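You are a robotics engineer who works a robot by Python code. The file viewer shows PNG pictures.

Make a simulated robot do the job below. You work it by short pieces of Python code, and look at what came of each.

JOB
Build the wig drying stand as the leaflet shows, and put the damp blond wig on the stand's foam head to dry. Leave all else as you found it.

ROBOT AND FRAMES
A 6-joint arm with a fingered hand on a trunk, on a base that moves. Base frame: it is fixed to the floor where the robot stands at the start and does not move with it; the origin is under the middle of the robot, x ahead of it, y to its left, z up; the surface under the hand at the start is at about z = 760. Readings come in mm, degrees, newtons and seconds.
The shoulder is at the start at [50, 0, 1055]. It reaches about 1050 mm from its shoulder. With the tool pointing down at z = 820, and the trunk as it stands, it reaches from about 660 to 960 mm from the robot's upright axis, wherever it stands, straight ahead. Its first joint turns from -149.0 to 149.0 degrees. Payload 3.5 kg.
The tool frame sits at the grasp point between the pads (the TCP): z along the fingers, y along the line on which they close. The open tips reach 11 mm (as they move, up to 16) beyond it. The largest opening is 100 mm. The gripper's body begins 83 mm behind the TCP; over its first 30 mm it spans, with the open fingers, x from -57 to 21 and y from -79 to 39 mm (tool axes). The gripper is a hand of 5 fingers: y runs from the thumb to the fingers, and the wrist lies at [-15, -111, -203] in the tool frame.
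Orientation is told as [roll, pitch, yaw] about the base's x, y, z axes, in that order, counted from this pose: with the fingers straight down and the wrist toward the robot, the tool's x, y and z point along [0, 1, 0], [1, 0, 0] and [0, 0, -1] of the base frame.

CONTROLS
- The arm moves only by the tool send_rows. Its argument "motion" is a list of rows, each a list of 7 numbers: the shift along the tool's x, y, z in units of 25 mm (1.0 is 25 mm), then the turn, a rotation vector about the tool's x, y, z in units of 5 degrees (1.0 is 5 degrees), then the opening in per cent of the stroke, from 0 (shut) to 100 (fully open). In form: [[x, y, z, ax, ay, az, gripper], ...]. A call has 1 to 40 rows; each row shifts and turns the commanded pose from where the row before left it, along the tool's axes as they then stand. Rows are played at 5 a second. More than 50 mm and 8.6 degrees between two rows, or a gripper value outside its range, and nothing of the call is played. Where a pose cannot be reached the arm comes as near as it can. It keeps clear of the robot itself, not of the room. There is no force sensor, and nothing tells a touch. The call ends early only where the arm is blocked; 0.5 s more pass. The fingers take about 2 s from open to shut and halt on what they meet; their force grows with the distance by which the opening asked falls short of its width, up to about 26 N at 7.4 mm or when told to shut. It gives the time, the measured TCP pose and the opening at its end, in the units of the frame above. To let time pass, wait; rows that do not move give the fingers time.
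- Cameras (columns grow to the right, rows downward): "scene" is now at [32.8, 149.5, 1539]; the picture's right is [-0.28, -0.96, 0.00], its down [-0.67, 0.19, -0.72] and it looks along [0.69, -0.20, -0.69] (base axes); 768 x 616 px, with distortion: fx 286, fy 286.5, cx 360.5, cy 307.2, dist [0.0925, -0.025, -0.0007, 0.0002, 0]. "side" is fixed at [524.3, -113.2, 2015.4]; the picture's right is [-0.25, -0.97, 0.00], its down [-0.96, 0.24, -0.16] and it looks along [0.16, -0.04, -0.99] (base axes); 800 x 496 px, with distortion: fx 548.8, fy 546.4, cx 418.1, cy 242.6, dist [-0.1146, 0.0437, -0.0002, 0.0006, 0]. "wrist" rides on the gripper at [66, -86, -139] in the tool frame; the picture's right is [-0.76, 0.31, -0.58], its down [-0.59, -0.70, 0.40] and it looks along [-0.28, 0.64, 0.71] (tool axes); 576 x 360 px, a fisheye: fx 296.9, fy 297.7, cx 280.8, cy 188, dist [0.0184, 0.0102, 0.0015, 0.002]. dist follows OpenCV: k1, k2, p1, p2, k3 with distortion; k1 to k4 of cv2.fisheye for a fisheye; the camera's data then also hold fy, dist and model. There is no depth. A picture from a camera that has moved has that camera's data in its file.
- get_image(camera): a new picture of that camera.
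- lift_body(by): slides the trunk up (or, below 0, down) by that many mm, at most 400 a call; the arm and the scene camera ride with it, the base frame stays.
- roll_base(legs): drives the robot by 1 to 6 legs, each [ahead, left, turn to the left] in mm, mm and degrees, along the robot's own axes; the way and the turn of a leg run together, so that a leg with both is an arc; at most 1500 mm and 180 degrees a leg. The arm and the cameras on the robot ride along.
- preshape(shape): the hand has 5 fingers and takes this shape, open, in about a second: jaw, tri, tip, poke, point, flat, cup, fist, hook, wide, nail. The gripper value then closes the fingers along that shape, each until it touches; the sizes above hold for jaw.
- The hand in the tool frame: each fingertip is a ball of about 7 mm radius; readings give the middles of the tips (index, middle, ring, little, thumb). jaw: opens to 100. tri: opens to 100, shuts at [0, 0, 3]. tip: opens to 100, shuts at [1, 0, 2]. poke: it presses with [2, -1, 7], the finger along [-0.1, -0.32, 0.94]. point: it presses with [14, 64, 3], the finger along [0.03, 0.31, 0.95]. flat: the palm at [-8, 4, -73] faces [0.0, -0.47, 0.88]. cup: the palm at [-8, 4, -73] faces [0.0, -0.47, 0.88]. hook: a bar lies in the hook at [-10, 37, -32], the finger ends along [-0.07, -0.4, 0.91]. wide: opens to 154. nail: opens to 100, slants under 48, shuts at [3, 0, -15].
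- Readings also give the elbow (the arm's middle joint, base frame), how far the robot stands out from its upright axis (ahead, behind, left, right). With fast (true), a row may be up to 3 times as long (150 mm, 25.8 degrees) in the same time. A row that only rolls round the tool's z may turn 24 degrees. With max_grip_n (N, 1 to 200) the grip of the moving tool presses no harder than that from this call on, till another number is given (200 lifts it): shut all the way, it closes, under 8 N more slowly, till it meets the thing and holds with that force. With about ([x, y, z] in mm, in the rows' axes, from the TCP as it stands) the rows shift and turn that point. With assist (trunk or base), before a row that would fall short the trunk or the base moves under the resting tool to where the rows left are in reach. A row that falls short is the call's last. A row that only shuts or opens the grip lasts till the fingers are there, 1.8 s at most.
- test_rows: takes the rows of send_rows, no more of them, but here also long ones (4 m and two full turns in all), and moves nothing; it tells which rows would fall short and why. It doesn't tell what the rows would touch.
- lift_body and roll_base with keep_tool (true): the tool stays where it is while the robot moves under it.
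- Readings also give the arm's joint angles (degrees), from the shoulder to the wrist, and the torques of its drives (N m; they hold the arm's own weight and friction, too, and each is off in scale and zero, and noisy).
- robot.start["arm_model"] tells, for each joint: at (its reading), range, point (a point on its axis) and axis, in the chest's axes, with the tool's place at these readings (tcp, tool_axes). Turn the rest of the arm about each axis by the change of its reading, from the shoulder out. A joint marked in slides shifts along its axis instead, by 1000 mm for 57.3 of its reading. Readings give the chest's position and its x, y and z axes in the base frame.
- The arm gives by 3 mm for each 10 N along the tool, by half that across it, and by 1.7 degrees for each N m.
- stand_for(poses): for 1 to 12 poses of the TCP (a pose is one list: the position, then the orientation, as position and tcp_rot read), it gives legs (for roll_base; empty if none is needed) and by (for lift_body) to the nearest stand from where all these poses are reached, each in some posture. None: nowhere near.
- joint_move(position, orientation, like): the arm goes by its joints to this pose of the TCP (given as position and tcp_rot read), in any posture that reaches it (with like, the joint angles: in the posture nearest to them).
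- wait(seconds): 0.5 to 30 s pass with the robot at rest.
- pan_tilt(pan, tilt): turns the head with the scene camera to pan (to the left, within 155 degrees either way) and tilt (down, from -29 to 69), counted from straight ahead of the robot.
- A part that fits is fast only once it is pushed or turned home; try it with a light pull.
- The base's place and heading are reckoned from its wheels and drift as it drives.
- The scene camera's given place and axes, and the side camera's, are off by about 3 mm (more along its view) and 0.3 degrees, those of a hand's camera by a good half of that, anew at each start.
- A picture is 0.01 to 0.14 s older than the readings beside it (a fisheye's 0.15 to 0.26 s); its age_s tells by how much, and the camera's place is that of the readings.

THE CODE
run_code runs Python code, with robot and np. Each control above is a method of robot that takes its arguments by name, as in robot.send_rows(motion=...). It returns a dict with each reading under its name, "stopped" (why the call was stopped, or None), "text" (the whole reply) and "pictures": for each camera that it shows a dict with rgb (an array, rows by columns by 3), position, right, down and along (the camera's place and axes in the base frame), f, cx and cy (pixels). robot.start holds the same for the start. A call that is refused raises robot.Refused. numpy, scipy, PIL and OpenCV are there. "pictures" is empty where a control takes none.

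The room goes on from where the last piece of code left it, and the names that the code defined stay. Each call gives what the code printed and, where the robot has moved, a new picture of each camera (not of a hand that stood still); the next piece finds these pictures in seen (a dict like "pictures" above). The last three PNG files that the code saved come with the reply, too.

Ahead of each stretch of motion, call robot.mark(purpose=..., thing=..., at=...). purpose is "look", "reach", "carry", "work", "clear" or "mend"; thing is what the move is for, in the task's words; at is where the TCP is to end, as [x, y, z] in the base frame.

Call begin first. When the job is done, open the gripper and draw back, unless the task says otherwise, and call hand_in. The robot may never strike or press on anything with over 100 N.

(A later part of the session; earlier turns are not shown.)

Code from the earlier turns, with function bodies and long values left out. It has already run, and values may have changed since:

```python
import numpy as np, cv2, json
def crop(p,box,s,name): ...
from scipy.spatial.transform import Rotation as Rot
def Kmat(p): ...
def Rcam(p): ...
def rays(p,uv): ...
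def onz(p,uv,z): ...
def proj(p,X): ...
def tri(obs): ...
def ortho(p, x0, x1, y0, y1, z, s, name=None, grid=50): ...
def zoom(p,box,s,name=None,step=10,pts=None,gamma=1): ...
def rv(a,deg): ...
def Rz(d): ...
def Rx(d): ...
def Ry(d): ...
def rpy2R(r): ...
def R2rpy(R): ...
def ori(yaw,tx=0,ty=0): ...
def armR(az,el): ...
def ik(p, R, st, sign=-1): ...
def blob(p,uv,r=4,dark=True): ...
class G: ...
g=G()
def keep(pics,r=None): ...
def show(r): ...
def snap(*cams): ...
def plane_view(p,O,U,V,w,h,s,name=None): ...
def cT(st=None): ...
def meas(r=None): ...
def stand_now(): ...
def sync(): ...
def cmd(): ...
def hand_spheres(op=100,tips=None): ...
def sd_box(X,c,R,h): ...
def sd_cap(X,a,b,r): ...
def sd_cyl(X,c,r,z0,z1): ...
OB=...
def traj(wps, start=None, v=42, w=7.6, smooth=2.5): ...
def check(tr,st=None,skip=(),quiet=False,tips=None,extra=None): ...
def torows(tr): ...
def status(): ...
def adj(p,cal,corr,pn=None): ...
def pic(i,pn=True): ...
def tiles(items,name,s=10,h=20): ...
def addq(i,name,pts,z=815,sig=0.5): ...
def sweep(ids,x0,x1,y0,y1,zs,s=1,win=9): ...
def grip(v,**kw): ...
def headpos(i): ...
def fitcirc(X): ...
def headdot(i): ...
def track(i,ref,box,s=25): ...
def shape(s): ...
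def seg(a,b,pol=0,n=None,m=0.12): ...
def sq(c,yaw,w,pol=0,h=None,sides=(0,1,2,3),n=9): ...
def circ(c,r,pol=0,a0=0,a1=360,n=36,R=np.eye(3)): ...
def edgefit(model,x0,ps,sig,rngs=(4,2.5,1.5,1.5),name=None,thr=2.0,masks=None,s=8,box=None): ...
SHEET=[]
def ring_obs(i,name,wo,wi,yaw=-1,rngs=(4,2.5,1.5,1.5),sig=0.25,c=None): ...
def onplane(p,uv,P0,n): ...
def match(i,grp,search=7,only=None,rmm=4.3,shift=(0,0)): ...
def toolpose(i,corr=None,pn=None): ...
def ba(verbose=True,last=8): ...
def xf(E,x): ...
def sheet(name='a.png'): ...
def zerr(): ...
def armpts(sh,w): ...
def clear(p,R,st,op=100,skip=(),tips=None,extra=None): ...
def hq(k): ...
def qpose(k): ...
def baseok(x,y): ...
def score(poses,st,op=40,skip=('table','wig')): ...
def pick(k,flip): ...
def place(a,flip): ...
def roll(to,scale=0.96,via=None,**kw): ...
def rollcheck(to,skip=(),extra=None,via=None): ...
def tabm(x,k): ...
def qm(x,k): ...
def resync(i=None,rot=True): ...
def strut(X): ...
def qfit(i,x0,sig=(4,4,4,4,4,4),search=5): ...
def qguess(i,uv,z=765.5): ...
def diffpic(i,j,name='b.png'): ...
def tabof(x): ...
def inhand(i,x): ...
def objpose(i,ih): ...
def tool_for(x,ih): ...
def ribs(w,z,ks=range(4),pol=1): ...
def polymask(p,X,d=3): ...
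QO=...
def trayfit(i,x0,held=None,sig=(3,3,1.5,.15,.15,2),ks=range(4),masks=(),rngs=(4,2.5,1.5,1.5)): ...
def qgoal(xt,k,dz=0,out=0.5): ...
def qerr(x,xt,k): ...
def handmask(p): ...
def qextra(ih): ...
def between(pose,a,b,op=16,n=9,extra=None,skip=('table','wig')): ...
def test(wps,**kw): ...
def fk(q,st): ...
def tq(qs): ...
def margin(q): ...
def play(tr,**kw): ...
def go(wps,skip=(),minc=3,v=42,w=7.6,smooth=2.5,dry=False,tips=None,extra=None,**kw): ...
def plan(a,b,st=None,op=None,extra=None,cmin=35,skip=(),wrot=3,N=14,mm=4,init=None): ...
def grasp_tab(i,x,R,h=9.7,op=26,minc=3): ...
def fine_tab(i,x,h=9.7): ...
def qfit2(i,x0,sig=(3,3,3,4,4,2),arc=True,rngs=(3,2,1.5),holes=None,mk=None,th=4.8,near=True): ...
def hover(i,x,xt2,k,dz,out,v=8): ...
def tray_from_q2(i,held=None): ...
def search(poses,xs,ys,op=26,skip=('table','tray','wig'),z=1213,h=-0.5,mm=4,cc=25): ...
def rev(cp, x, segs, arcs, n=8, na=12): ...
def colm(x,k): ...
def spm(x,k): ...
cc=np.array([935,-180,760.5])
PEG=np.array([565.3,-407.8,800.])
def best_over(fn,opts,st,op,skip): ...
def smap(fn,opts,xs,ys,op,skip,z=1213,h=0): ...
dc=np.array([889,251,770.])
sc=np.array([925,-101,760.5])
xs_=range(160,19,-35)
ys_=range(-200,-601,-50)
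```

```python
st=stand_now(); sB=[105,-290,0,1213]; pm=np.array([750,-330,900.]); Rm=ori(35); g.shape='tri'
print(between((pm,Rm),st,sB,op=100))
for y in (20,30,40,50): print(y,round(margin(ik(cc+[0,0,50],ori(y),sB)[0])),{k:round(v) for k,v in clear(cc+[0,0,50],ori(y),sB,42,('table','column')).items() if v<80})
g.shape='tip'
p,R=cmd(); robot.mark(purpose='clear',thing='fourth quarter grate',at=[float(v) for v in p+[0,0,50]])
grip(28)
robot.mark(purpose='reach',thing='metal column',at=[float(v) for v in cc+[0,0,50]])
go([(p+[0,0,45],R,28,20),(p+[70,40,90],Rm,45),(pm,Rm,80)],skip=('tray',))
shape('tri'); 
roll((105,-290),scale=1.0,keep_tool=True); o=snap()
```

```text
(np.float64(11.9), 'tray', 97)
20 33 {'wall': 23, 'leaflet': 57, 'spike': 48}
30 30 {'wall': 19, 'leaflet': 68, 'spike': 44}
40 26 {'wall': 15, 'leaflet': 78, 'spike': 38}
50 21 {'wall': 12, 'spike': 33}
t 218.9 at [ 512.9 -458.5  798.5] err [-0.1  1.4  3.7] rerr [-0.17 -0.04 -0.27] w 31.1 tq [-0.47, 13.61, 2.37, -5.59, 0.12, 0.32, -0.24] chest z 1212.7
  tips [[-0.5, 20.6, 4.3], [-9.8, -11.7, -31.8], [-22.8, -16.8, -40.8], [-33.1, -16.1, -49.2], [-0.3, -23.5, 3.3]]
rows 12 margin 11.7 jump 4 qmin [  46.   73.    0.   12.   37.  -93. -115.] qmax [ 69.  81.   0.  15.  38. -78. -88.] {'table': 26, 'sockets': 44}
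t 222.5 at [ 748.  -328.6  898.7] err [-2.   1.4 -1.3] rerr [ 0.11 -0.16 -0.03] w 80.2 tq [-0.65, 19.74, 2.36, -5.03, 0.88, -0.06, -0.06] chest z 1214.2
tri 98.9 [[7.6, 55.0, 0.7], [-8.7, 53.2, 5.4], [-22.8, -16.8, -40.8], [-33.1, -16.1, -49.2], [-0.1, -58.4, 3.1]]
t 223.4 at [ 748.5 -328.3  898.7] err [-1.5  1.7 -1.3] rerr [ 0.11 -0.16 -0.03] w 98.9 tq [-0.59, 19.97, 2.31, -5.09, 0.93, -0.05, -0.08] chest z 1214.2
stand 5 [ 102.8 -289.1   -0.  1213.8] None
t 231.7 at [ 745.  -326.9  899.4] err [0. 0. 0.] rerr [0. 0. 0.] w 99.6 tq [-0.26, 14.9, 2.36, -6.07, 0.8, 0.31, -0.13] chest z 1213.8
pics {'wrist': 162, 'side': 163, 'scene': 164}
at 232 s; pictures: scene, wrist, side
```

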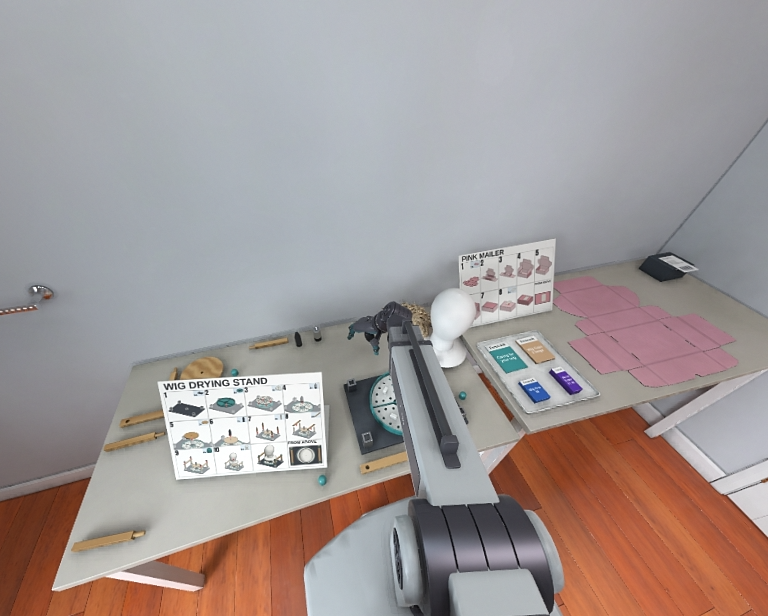

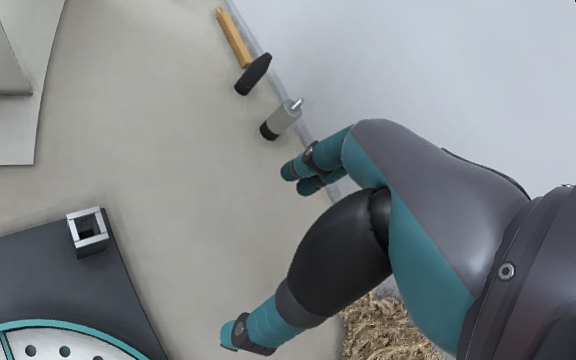

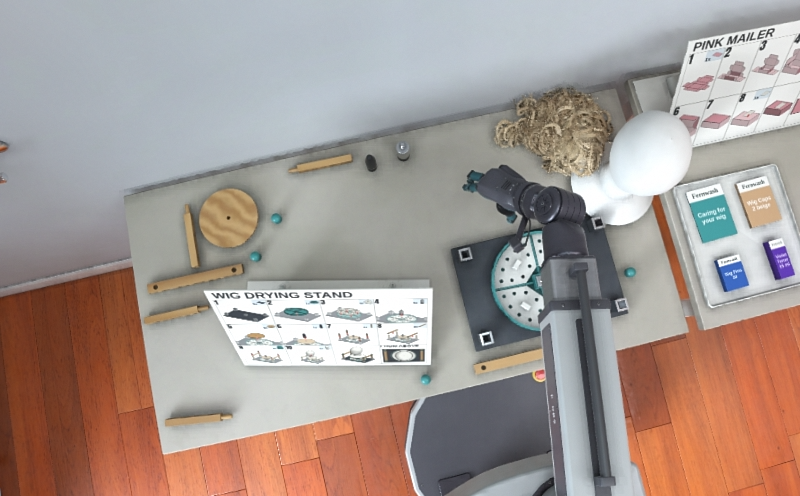

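```python
ring_obs(162,'BL',26.5,17,rngs=(8,5,2.5,1.5)); ring_obs(164,'BL',26.5,17,rngs=(3,2,1.5)); ring_obs(164,'FL',26.5,17,rngs=(3,2,1.5)); match(164,'dh',search=4); match(164,'r1',search=4,only=[0]); match(164,'r2',search=4,only=[0])
ba(last=2)
COL=dict(r=14.5,h1=17,h2=59,h3=84)
def colE(cp,x): 
    r,h1,h2=COL['r'],COL['h1'],COL['h2']; return rev(cp,x,[(0,r,h1,r,-1),(h1,r,h2,r)],[(0,r,'near',-1),(h1,r,'near',1),(h2,r,'far')],n=8,na=12)
ps=[pic(162),pic(163)]
xc=edgefit(lambda x,k:colE(ps[k]['position'],x),[935,-180,760.5],ps,[8,8,1],rngs=(6,4,2,1.5)); print(xc,g.fit); sheet()
```

```text
BL 162 [ 659.88 -259.42   -0.45   26.41   16.9 ] n 72 rms 0.23
BL 164 [ 659.33 -258.57   -0.37   27.53   15.25] n 57 rms 0.20
FL 164 [ 469.16 -256.46   -0.32   27.21   16.58] n 72 rms 0.12
match 164 dh 1 of 1 [0.7 0.5 1. ]
match 164 r1 1 of 1 [0.9 2.5 1. ]
match 164 r2 1 of 1 [0.7 0.5 2. ]
wrist cal [-0.02 -0.19  0.22  1.19  1.66 -2.4 ] stand 5 [ 4.16  6.65 -0.77]
 sd wrist [0.07 0.07 0.07 0.69 0.63 0.94] side [-0.04  0.02  0.07 -1.02  2.07  2.96]
 pic 162 wrist 1 rms 0.01 pn [ 0.01  0.    0.   -0.05  0.08  0.02] []
 pic 164 scene 5 rms 0.09 pn [ 0.   -0.03 -0.01  0.05 -0.08  0.1 ] []
 touch HB [0.65 0.54 0.77]
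[ 935.76 -181.16  761.11] {'sd': array([0.28, 0.15, 0.31]), 'n': 134, 'rms': 0.43585532514261005}
at 232 s; pictures: a.png
```

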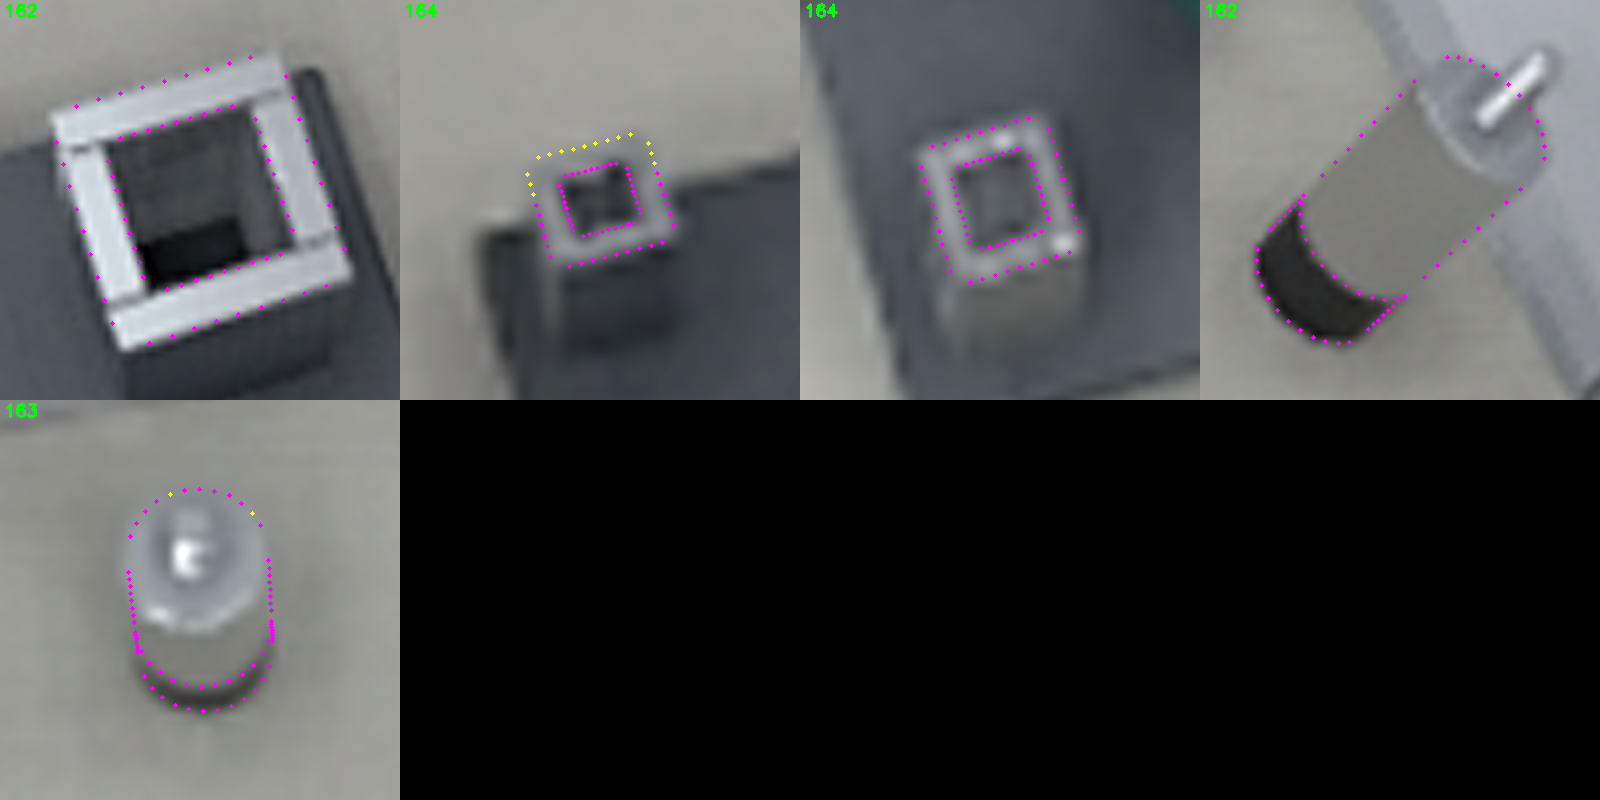

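```python
resync(162); cc=xc.copy(); cc[2]=760.5; Rc=ori(25); OB['column']=lambda X:np.minimum(sd_cyl(X,cc[:2],14.5,760,820),sd_cyl(X,cc[:2],4.5,760,846)); OB['spike']=lambda X:sd_cyl(X,(926,-101),12,760,835)
off=np.array([-0.5,2,0]); pt=cc+[0,0,48]-Rc@off
go([(pt+[-25,-15,75],Rc,50),(pt+[0,0,42],Rc,48,25)],minc=2)
i=snap('wrist')['wrist']; p=pic(i)
xc=edgefit(lambda x,k:colE(p['position'],x),cc,[p],[5,5,1.2],rngs=(8,5,2.5,1.5),box=800); print(xc,g.fit); sheet()
```

```text
rows 10 margin 19.6 jump 5 qmin [ -4.  77.   0.   3.  19. -55. -60.] qmax [ 12.  79.   0.  13.  33. -43. -31.] {'wall': 22, 'column': 13, 'spike': 50}
t 234.8 at [ 934.5 -180.6  849.9] err [ 0.8  0.9 -0.6] rerr [0.14 0.18 0.13] w 48.6 tq [-0.45, 20.25, 2.37, -6.57, 0.46, 0.64, -0.06] chest z 1213.6
pics {'wrist': 165}
[ 932.39 -181.5   764.41] {'sd': array([0.33, 0.1 , 0.74]), 'n': 51, 'rms': 0.32699440120435075}
at 235 s; pictures: scene, wrist, side, a.png
```

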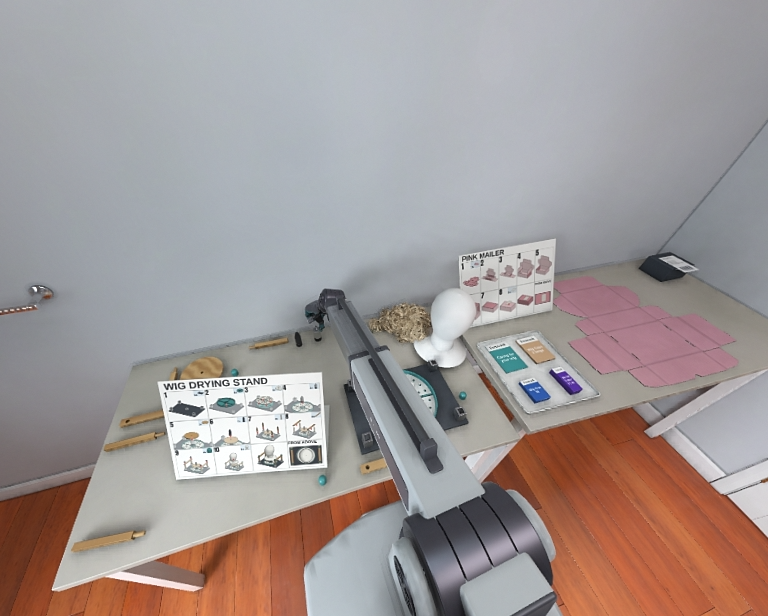

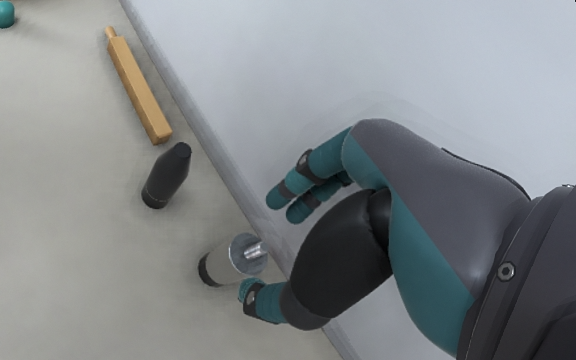

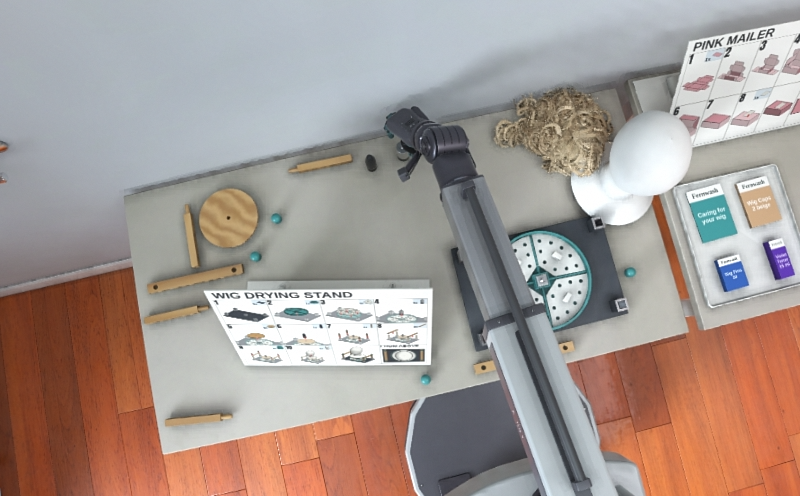

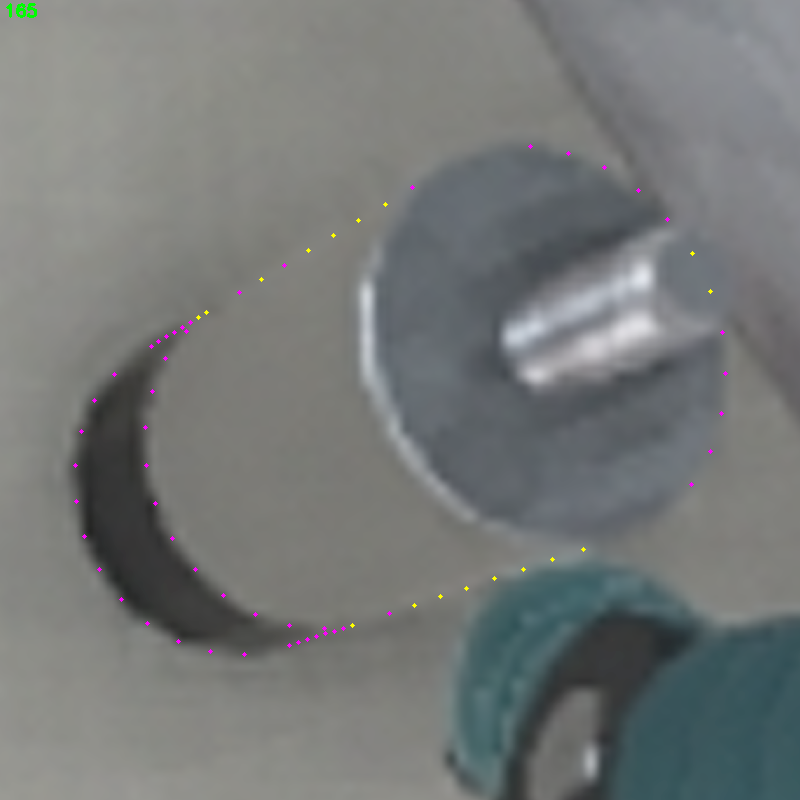

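```python
ps=[pic(165),pic(162)]
def m(x,k):
    r,h1,h2=x[3:6]; o=np.r_[x[6:9]]*k
    return rev(ps[k]['position'],x[:3]+o,[(0,r,h1,r,-1)],[(0,r,'near',-1),(h1,r,'near',1),(h2,r,'far',0,100)],n=8,na=16)
xx=edgefit(m,[934,-181,760.5,15,17,60,0,0,0],ps,[5,5,.7,1,1,2,1.2,1.2,1.2],rngs=(4,2.5,1.5),box=800); print(xx,g.fit); sheet()
```

```text
[ 934.18 -181.83  761.09   14.8    16.71   59.32    2.27    0.81   -0.32] {'sd': array([0.47, 0.12, 0.95, 0.11, 0.24, 0.43, 1.08, 0.71, 0.89]), 'n': 120, 'rms': 0.29385887676100886}
at 235 s; pictures: a.png
```

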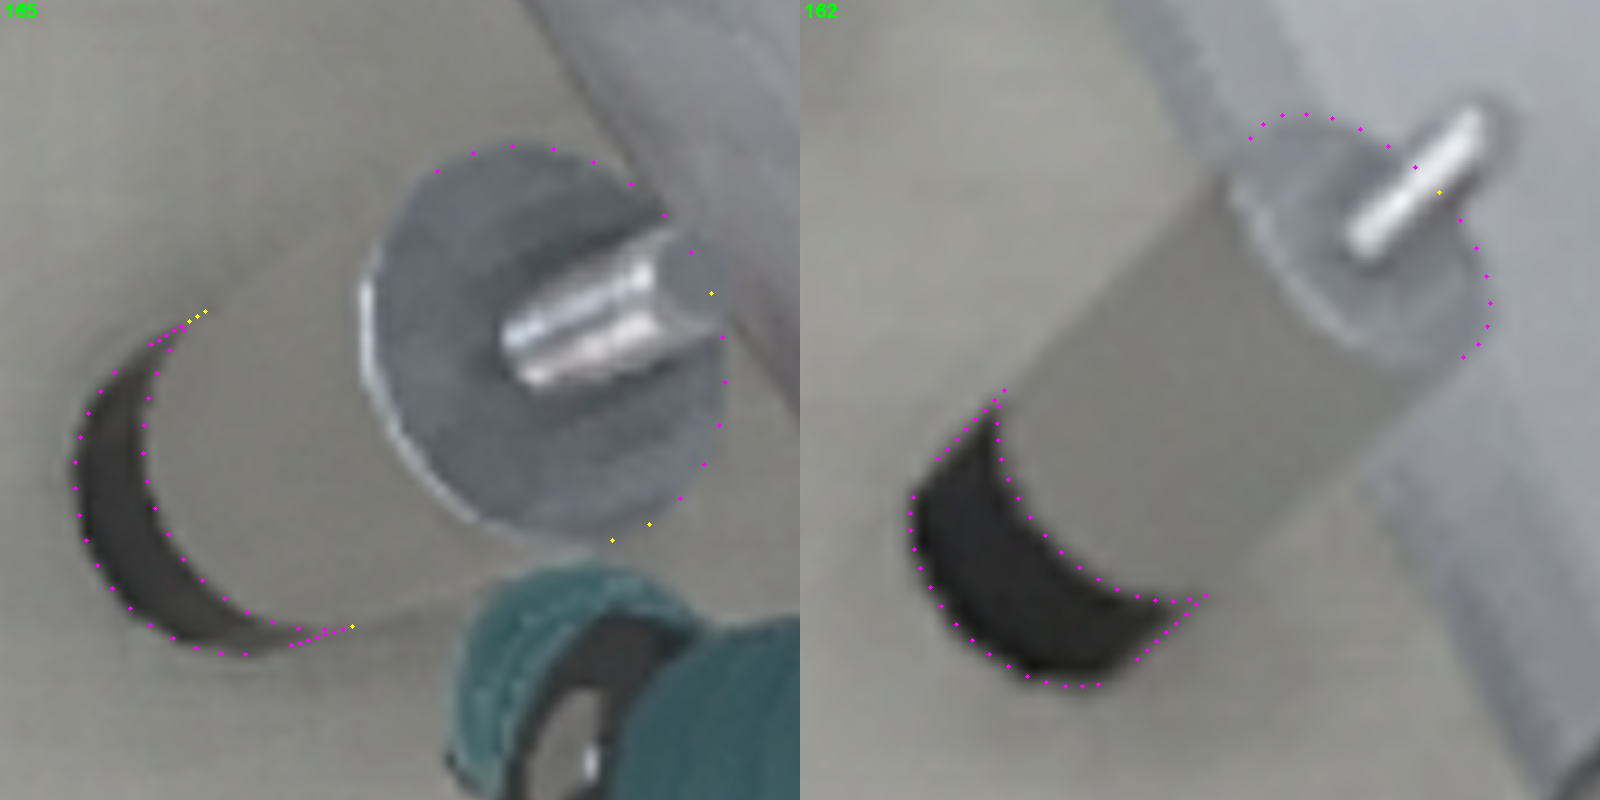

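```python
COL.update(r=14.9,h1=16.8,h2=59.6)
def colE(cp,x): 
    r,h1,h2=COL['r'],COL['h1'],COL['h2']; return rev(cp,x,[(0,r,h1,r,-1),(h1,r,h2,r)],[(0,r,'near',-1),(h1,r,'near',1),(h2,r,'far',0,100)],n=8,na=16)
def colfit(i,x0,sig,rngs=(5,3,2,1.5)):
    p=pic(i); x=edgefit(lambda x,k:colE(p['position'],x),x0,[p],sig,rngs=rngs,box=800); print('column',x,g.fit); return x
cc=np.array([934.5,-181.85,760.5]); resync(165); pt=cc+[0,0,47]-Rc@off
go([(pt+[0,0,25],Rc,46,14),(pt,Rc,44,9)],skip=('column',))
i=snap('wrist')['wrist']; xc=colfit(i,cc,[4,4,1]); p,R=toolpose(i); rel=R.T@(xc+[0,0,47]-p)-off; print(rel)
if np.abs(rel[:2]).max()<2.6:
    grip(0); i=snap('wrist')['wrist']; xc=colfit(i,np.r_[xc,0,0],[4,4,1,3,3])
sheet()
```

```text
rows 7 margin 32.8 jump 1 qmin [ -4.  73.   0.  13.  19. -43. -33.] qmax [ -4.  77.   0.  13.  20. -40. -32.] {'table': 36, 'wall': 22, 'leaflet': 61, 'spike': 48}
t 236.7 at [ 931.2 -183.9  808.2] err [-1.3 -1.7  0.7] rerr [ 0.04 -0.31  0.03] w 44.2 tq [-0.94, 19.33, 2.43, -8.52, 0.36, 0.77, -0.04] chest z 1213.6
pics {'wrist': 166}
column [ 934.56 -181.22  761.03] {'sd': array([0.41, 0.09, 0.8 ]), 'n': 51, 'rms': 0.2273894904688937}
[1.5  2.19 0.19]
t 238.2 at [ 931.1 -183.5  807.7] err [-1.4 -1.3  0.2] rerr [ 0.04 -0.31  0.03] w 23.1 tq [-0.51, 20.2, 2.39, -8.57, 0.47, 0.78, -0.09] chest z 1213.6
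  tips [[8.8, 19.4, 4.2], [-9.2, 16.5, 2.5], [-23.0, -16.7, -44.6], [-33.1, -14.8, -52.6], [0.8, -19.1, 1.7]]
pics {'wrist': 167}
column [ 934.18 -181.88  761.1     0.83   -2.11] {'sd': array([0.47, 0.14, 0.94, 0.65, 0.53]), 'n': 32, 'rms': 0.25442396938896333}
at 238 s; pictures: scene, wrist, side, a.png
```

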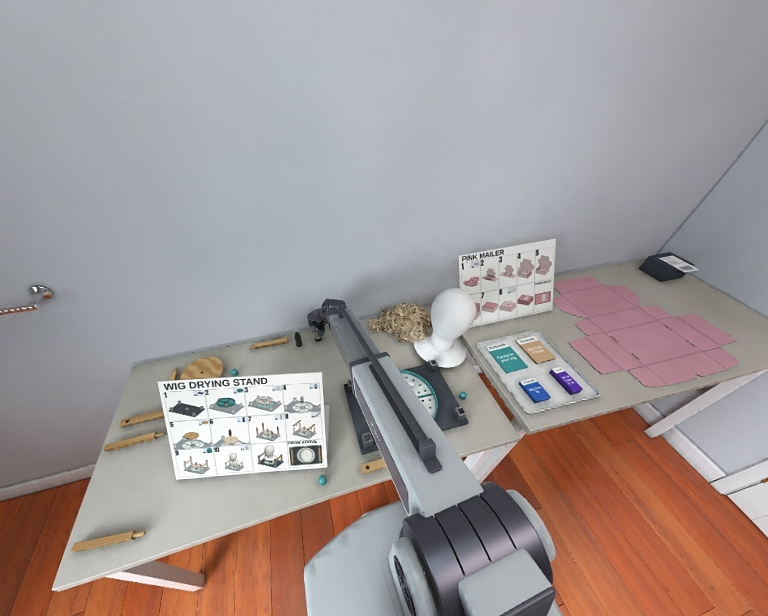

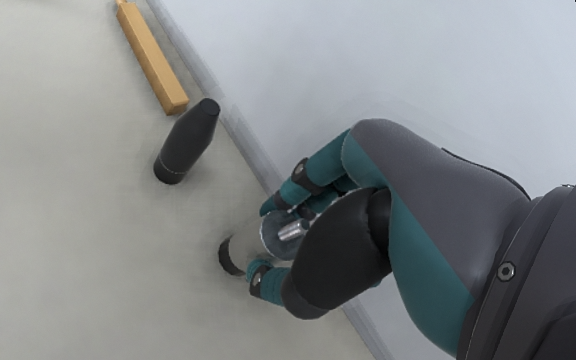

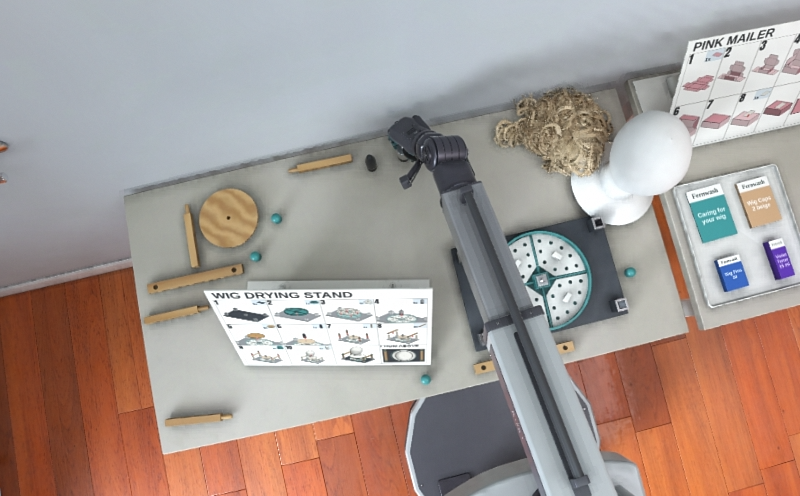

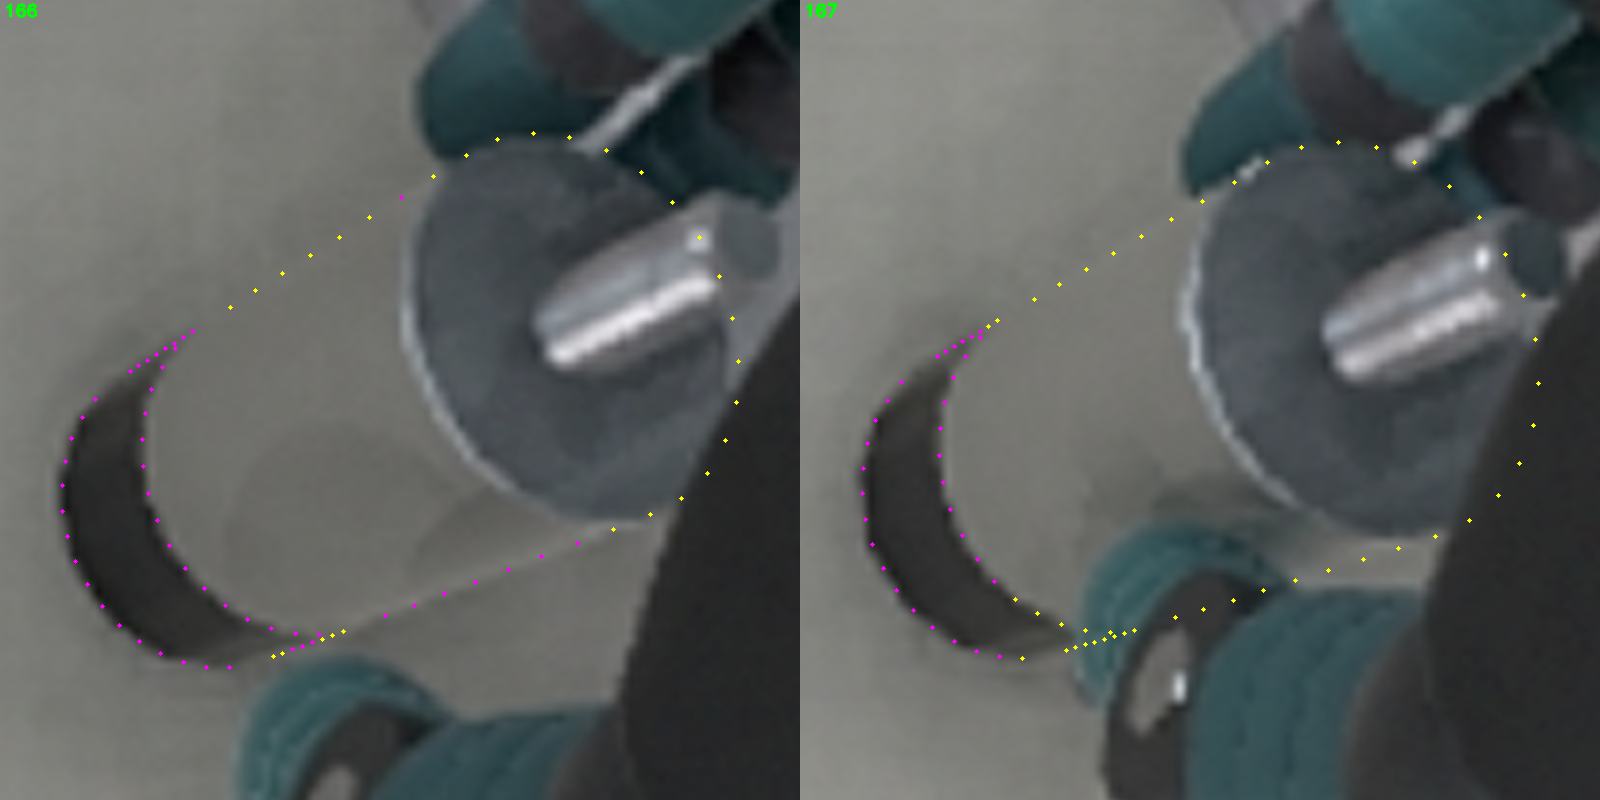

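```python
p,R=toolpose(167); bot=R.T@(np.array([934.3,-181.7,761.])-p); print(bot)
OB.pop('column'); st=stand_now()
ex=np.array([[*(bot+[0,0,-z]),15] for z in (15,30,45)])
for y in range(80,131,10): print(y,[round(margin(ik(PEG+[0,0,z],ori(y),st)[0])) for z in (47,80,120)],ik(PEG+[0,0,60],ori(y),st)[0].round())
resync(167); p,R=cmd(); Rp=ori(110); pg=PEG+[0,0,26]-Rp@bot
a=(p+[-3,0,40],R); b=(pg+[0,0,25],Rp); P=plan(a,b,op=24,cmin=45,extra=ex,wrot=15,skip=('table',)); print(np.round([q[0] for q in P]))
tr=go([(p+[0,0,12],R,0,10),(*a,0,25)]+[(*q,0) for q in P]+[(pg,Rp,0,15)],skip=('table',),extra=ex,dry=True)
```

```text
[ 0.36  3.43 46.72]
80 [6, 2, -1] [  30.   72.    0.    1.   34.  -87. -117.]
90 [11, 8, 5] [  29.   73.    0.    2.   32.  -92. -123.]
100 [16, 12, 10] [  27.   73.    0.    2.   29.  -97. -130.]
110 [15, 12, 8] [  26.   74.    0.    3.   25. -101. -137.]
120 [12, 9, 5] [  24.   74.    0.    4.   21. -104. -145.]
130 [9, 6, 2] [  22.   74.    0.    4.   17. -107. -152.]
plan cost 0.0 viol 0.0 [ 4.  2.  9. -2. -1. -5.  1.  1.  3.  0. -0. -0. -0.  0.  0.]
[[ 905. -198.  853.]
 [ 881. -213.  858.]
 [ 857. -228.  862.]
 [ 833. -243.  865.]
 [ 809. -258.  869.]
 [ 785. -273.  872.]
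 [ 762. -288.  877.]
 [ 738. -303.  882.]
 [ 715. -317.  888.]
 [ 692. -332.  893.]
 [ 669. -347.  898.]
 [ 644. -362.  900.]
 [ 619. -378.  901.]
 [ 593. -394.  900.]
 [ 567. -411.  898.]]
rows 18 margin 11.7 jump 11 qmin [  -3.   74.    0.    3.   20. -103. -137.] qmax [ 26.  78.   0.  13.  38. -40. -33.] {'wall': 25, 'leaflet': 62, 'spike': 48, 'tray': 12, 'sockets': 59}
at 238 s; pictures: none, as the robot has not moved
```

```python
Rp=ori(103); pg=PEG+[0,0,27]-Rp@bot; b=(pg+[0,0,25],Rp); P=plan(a,b,op=24,cmin=45,extra=ex,wrot=15,skip=('table',))
robot.mark(purpose='carry',thing='metal column',at=[float(v) for v in pg])
go([(p+[0,0,12],R,0,10),(*a,0,25)]+[(*q,0) for q in P]+[(pg,Rp,0,15)],skip=('table',),extra=ex)
o=snap(); i=o['wrist']; tiles([(167,np.array([255,250])),(i,np.array([255,250]))],'a.png',s=6,h=65)
```

```text
plan cost 0.0 viol 0.0 [ 3.  2.  8. -2. -1. -4.  1.  1.  3.  0. -0. -0. -0.  0.  0.]
rows 17 margin 14.3 jump 11 qmin [  -3.   74.    0.    2.   20. -101. -132.] qmax [ 27.  78.   0.  13.  38. -40. -33.] {'wall': 25, 'leaflet': 62, 'spike': 48, 'tray': 13, 'sockets': 57}
t 242.0 at [ 566.6 -409.6  874.5] err [0.2 1.4 0.8] rerr [-0.12  0.08 -0.47] w 17.2 tq [-0.04, 13.77, 2.35, -8.03, 0.68, -0.69, -0.08] chest z 1213.9
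pics {'wrist': 168, 'side': 169, 'scene': 170}
at 242 s; pictures: scene, wrist, side, a.png
```

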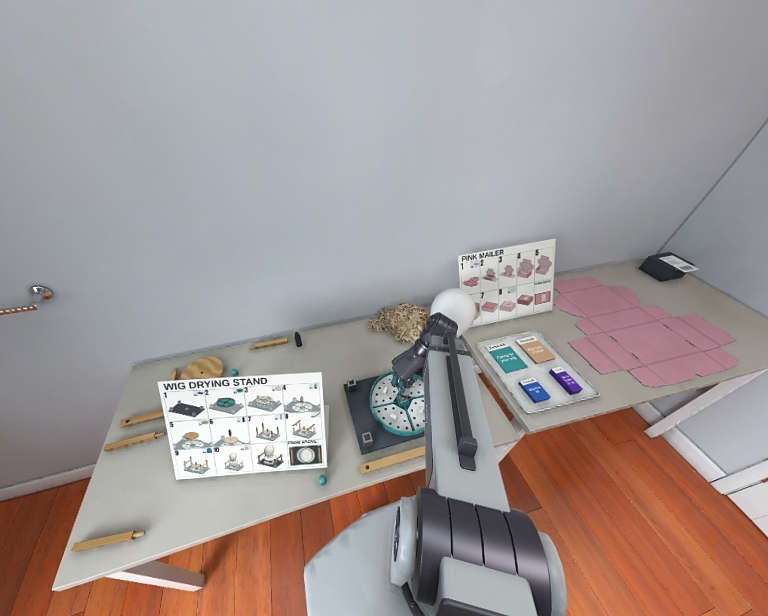

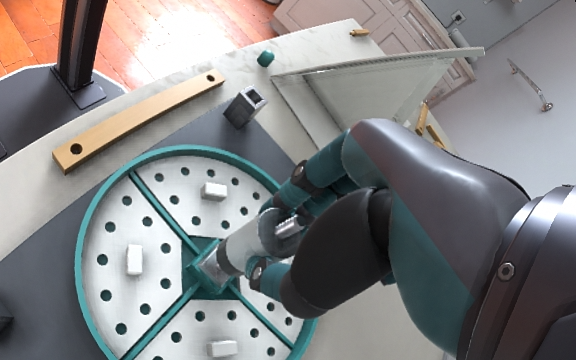

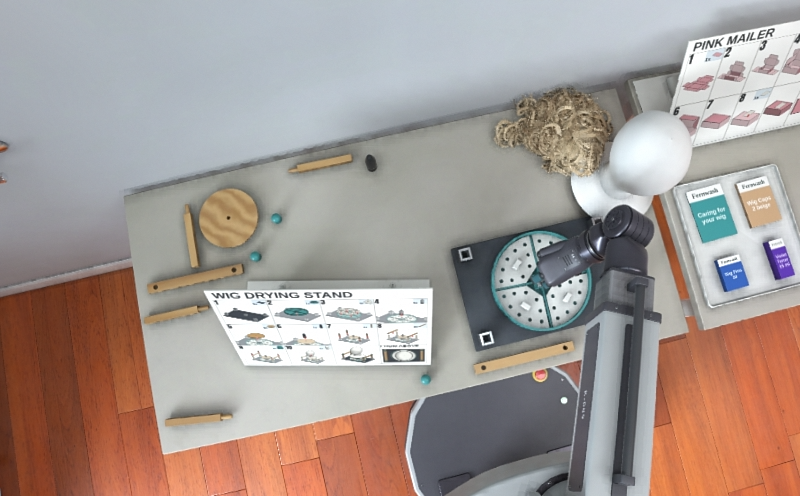

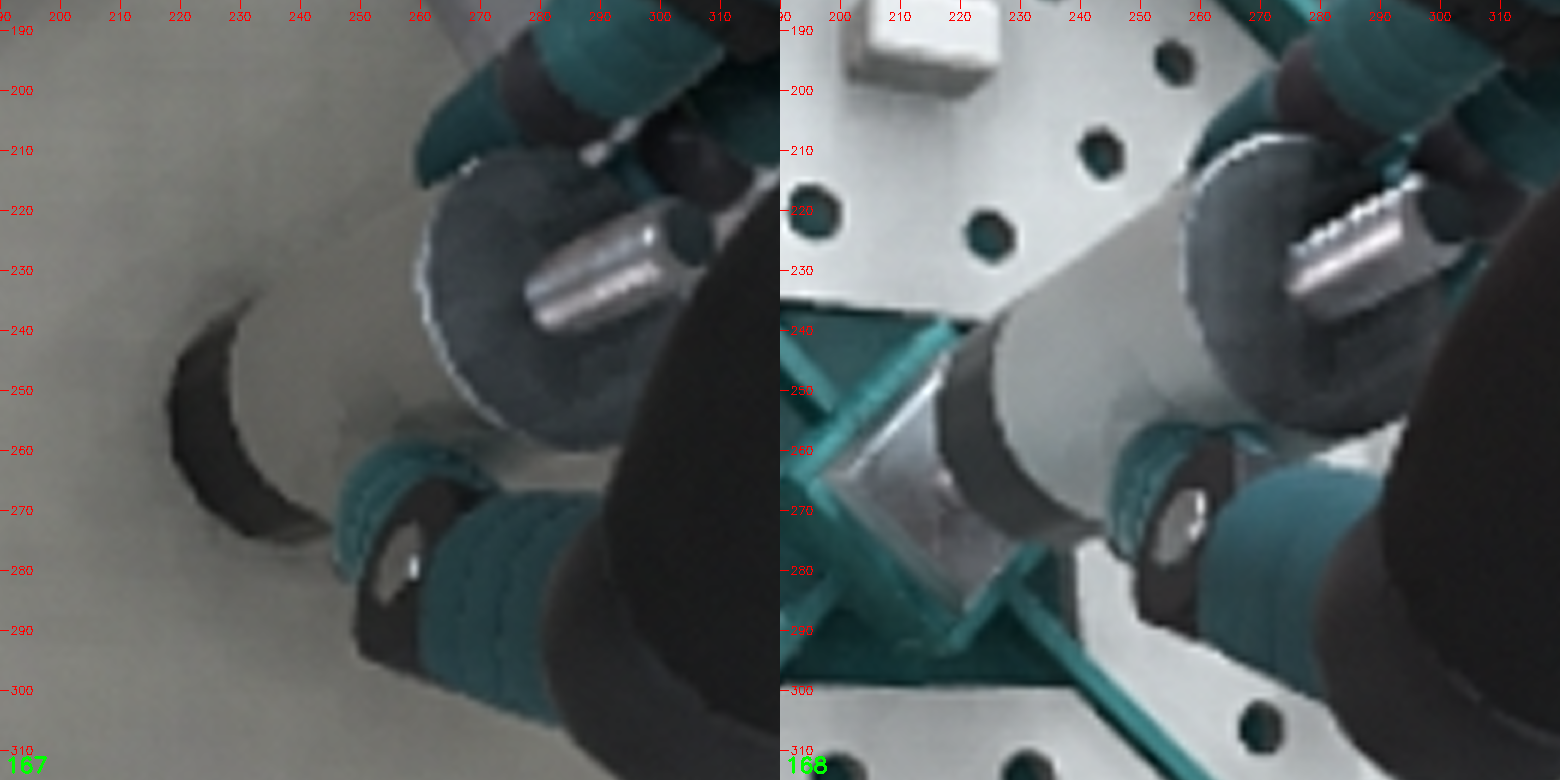

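```python
def M6(x): 
    T=np.eye(4); T[:3,:3]=Rot.from_euler('xyz',x[3:6],degrees=True).as_matrix(); T[:3,3]=x[:3]; return T
def X6(T): return np.r_[T[:3,3],Rot.from_matrix(T[:3,:3]).as_euler('xyz',degrees=True)]
Q2=np.array([564.05,-407.55,783.57,0,0,131.45])
held={148:[565.9,-409.26,808.06,0.47,-0.71,42.11],150:[564.18,-406.97,790.54,0,0,42.09],151:None,158:[571.66,-410.44,813.63,0,-1,-140.32],160:[567.56,-408.47,794.41,0,.5,-139.24],161:None,168:None}
QF={}
for j,h in held.items():
    mk=handmask(pic(j))
    if h is not None: mk=mk|polymask(pic(j),xf(QO,np.array(h))[:,:3],3)
    if j==168: mk=mk|polymask(pic(j),colE(pic(j)['position'],np.r_[PEG+[0,0,27],0,0])[:,:3],4)
    QF[j]=qfit2(j,Q2,(3,3,2,.1,.1,.5),arc=False,near=False,mk=mk,rngs=(6,3,2,1.5))
SHEET.clear()
js=[148,150,151,160,161]; ps=[pic(j) for j in js]; TT=[M6(QF[j])@np.linalg.inv(M6(Q2)) for j in js]
def m(x,k):
    c=X6(TT[k]@M6(np.r_[x[:3],0,0,0])); r,h,w,ya=x[3:7]
    E=[xf(sq((0,0,-0.6),ya,w,0,n=7),c)] 
    E.append(rev(ps[k]['position'],c,[(0,r,h,r)],[(0,r,'near'),(h,r,'near')]+([(h,r,'far')] if k>2 else []),n=4,na=8))
    return np.vstack(E)
xp=edgefit(m,[565.3,-408,800,4.1,12.5,24,-1],ps,[2,2,2,.5,2,1,1.5],rngs=(3,2,1.5),box=520); print(xp,g.fit); sheet()
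```

```text
grate [ 564.08 -407.75  784.11   -0.02   -0.07  131.43] n 174 rms 0.26 sd [0.05 0.05 0.19 0.09 0.13 0.04]
grate [ 563.32 -405.7   781.12   -0.01   -0.04  131.53] n 174 rms 0.29 sd [0.05 0.04 0.16 0.09 0.1  0.04]
grate [ 564.09 -406.71  783.15   -0.11   -0.08  131.42] n 168 rms 0.31 sd [0.05 0.04 0.18 0.12 0.13 0.04]
grate [ 564.84 -408.67  782.56   -0.05    0.01  131.36] n 147 rms 0.26 sd [0.19 0.19 0.29 0.09 0.09 0.08]
grate [ 564.27 -408.96  782.28   -0.23   -0.02  131.4 ] n 171 rms 0.27 sd [0.22 0.21 0.31 0.13 0.09 0.07]
grate [ 563.31 -409.51  780.95   -0.16    0.05  131.39] n 172 rms 0.29 sd [0.2  0.2  0.26 0.11 0.09 0.07]
grate [ 563.23 -407.9   781.81    0.06    0.04  131.51] n 144 rms 0.34 sd [0.1  0.24 0.41 0.11 0.1  0.1 ]
[ 566.36 -408.84  798.06    4.83   14.01   25.15   -3.28] {'sd': array([0.09, 0.04, 0.17, 0.04, 0.13, 0.11, 0.37]), 'n': 205, 'rms': 0.7591490533231473}
at 242 s; pictures: a.png
```

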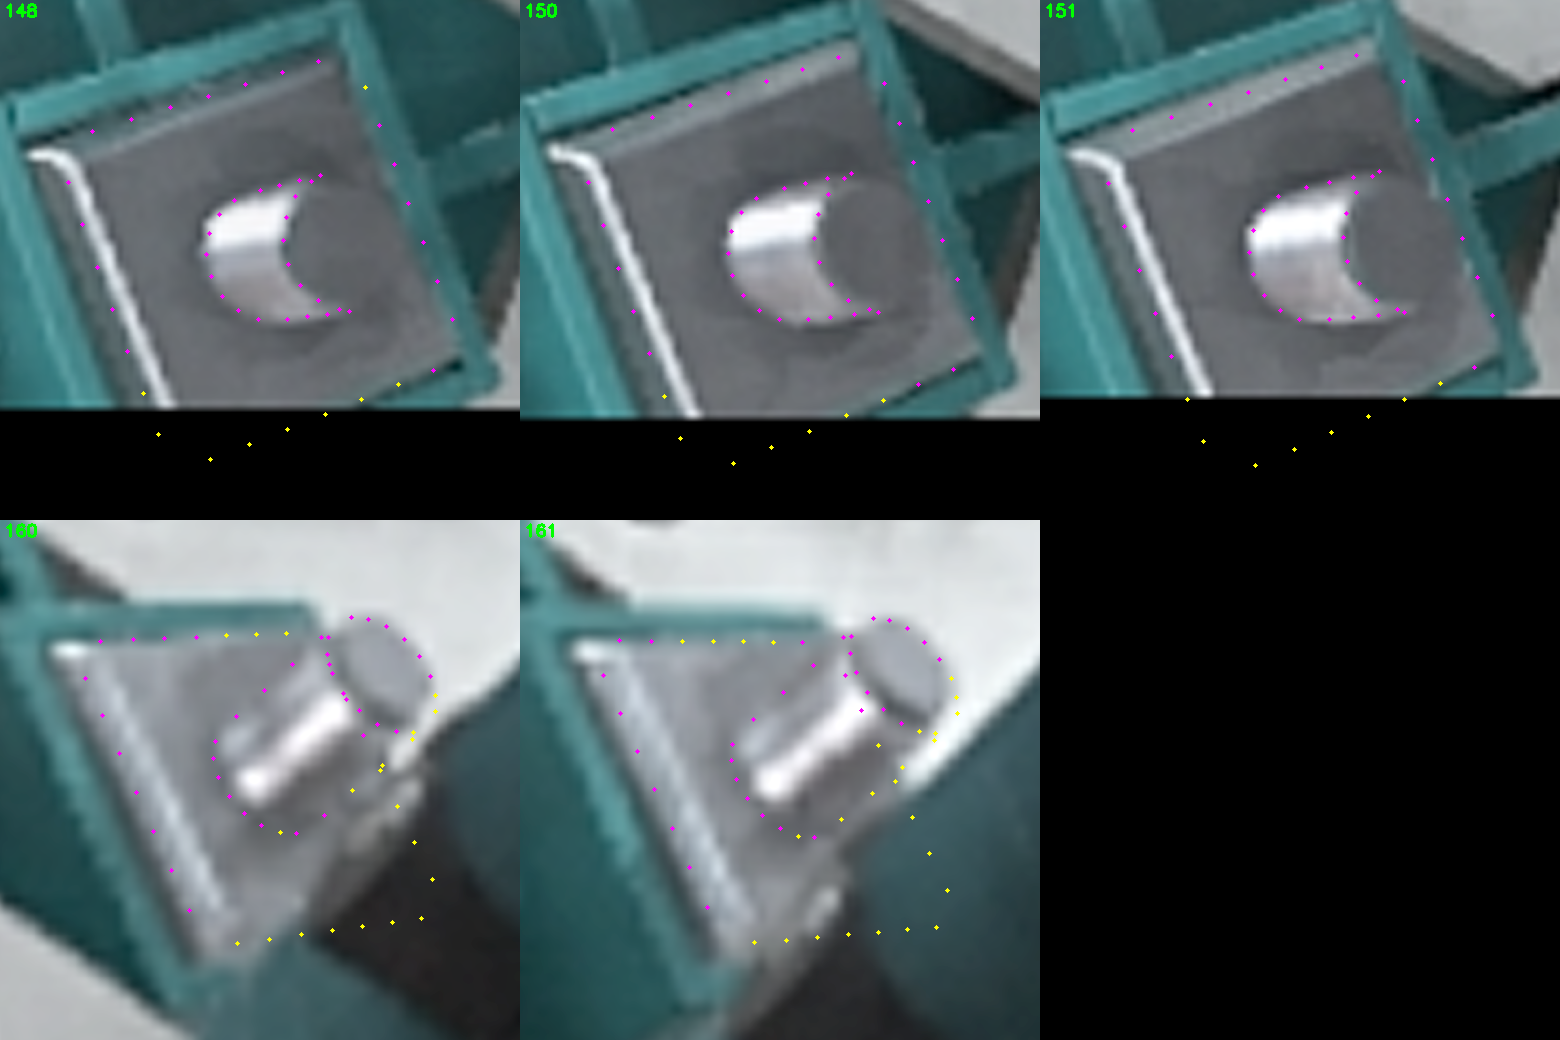

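```python
def m(x,k):
    c=X6(TT[k]@M6(np.r_[x[:3],0,0,0])); r,h=x[3:5]
    return rev(ps[k]['position'],c,[(0,r,h,r)] if k<3 else [],([(0,r,'near')] if k<3 else [])+[(h-.5,r,'near')]+([(h,r-.3,'far')] if k>2 else []),n=4,na=10)
xp=edgefit(m,xp[:5],ps,[2,2,2,.5,2],rngs=(2,1.5),box=400); print(xp,g.fit); SHEET.clear()
p=pic(168); T168=M6(QF[168])@np.linalg.inv(M6(Q2)); print('pin by q2',(T168@np.r_[xp[:3],1])[:3],'tray by q2',(T168@[565.47,-408.42,796.89,1])[:3])
mk=handmask(p)|polymask(p,colE(p['position'],np.r_[PEG+[0,0,27],0,0])[:,:3],4)
E=np.vstack([circ((0,0,-0.4),107.7,-1,n=120),ribs(g.rib[0],g.rib[1],range(4))])
xr=edgefit(lambda x,k:xf(E,x),[564.6,-408.8,795.1,0,0,-3],[p],(3,3,2,.15,.15,.5),rngs=(4,2.5,1.5),masks=[mk],box=800,thr=1.5); print('tray',xr,g.fit)
def thumbmask(p,extra=()):
    m=np.zeros(p['rgb'].shape[:2],np.uint8)
    cv2.fillPoly(m,[np.array([(243,262),(249,253),(272,253),(280,262),(289,258),(298,232),(330,200),(400,200),(400,340),(243,340)],np.int32)],1); return m
def colE2(cp,x): 
    r,h1,h2=COL['r'],COL['h1'],COL['h2']; return rev(cp,x,[(0,r,h1,r,0),(h1,r,h2-8,r)],[(0,r,'near',-1),(h1,r,'near',1),(h2,r-.55,'near',-1,75)],n=8,na=16)
for j,x0 in ((166,[934.56,-181.22,761.03,0,0]),(168,None)):
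    pj=pic(j)
    if x0 is None: tp,tR=toolpose(j); x0=np.r_[tp+tR@bot,0,0]
    xx=edgefit(lambda x,k:colE2(pj['position'],x),x0,[pj],[3,3,.7,2,2],rngs=(4,2.5,1.5),box=800,masks=[thumbmask(pj)]); tp,tR=toolpose(j); print(j,xx,g.fit,'in hand',tR.T@(xx[:3]-tp))
sheet()
```

```text
[ 566.26 -408.94  798.48    4.89   14.07] {'sd': array([0.12, 0.05, 0.25, 0.05, 0.19]), 'n': 111, 'rms': 0.4145402274080677}
pin by q2 [ 565.45 -409.27  796.73] tray by q2 [ 564.66 -408.75  795.14]
tray [ 564.75 -408.94  794.9     0.04    0.01   -2.93] {'sd': array([0.07, 0.1 , 0.16, 0.1 , 0.09, 0.05]), 'n': 106, 'rms': 0.25893059661059825}
166 [ 934.39 -181.19  761.45    0.09   -0.33] {'sd': array([0.37, 0.1 , 0.78, 0.17, 0.21]), 'n': 52, 'rms': 0.2732155155080011} in hand [ 1.19  3.81 46.77]
168 [ 563.62 -409.81  827.96    0.34   -1.1 ] {'sd': array([0.12, 0.31, 0.63, 0.34, 0.19]), 'n': 51, 'rms': 0.46356569559607225} in hand [ 2.89  0.56 46.55]
at 242 s; pictures: a.png
```

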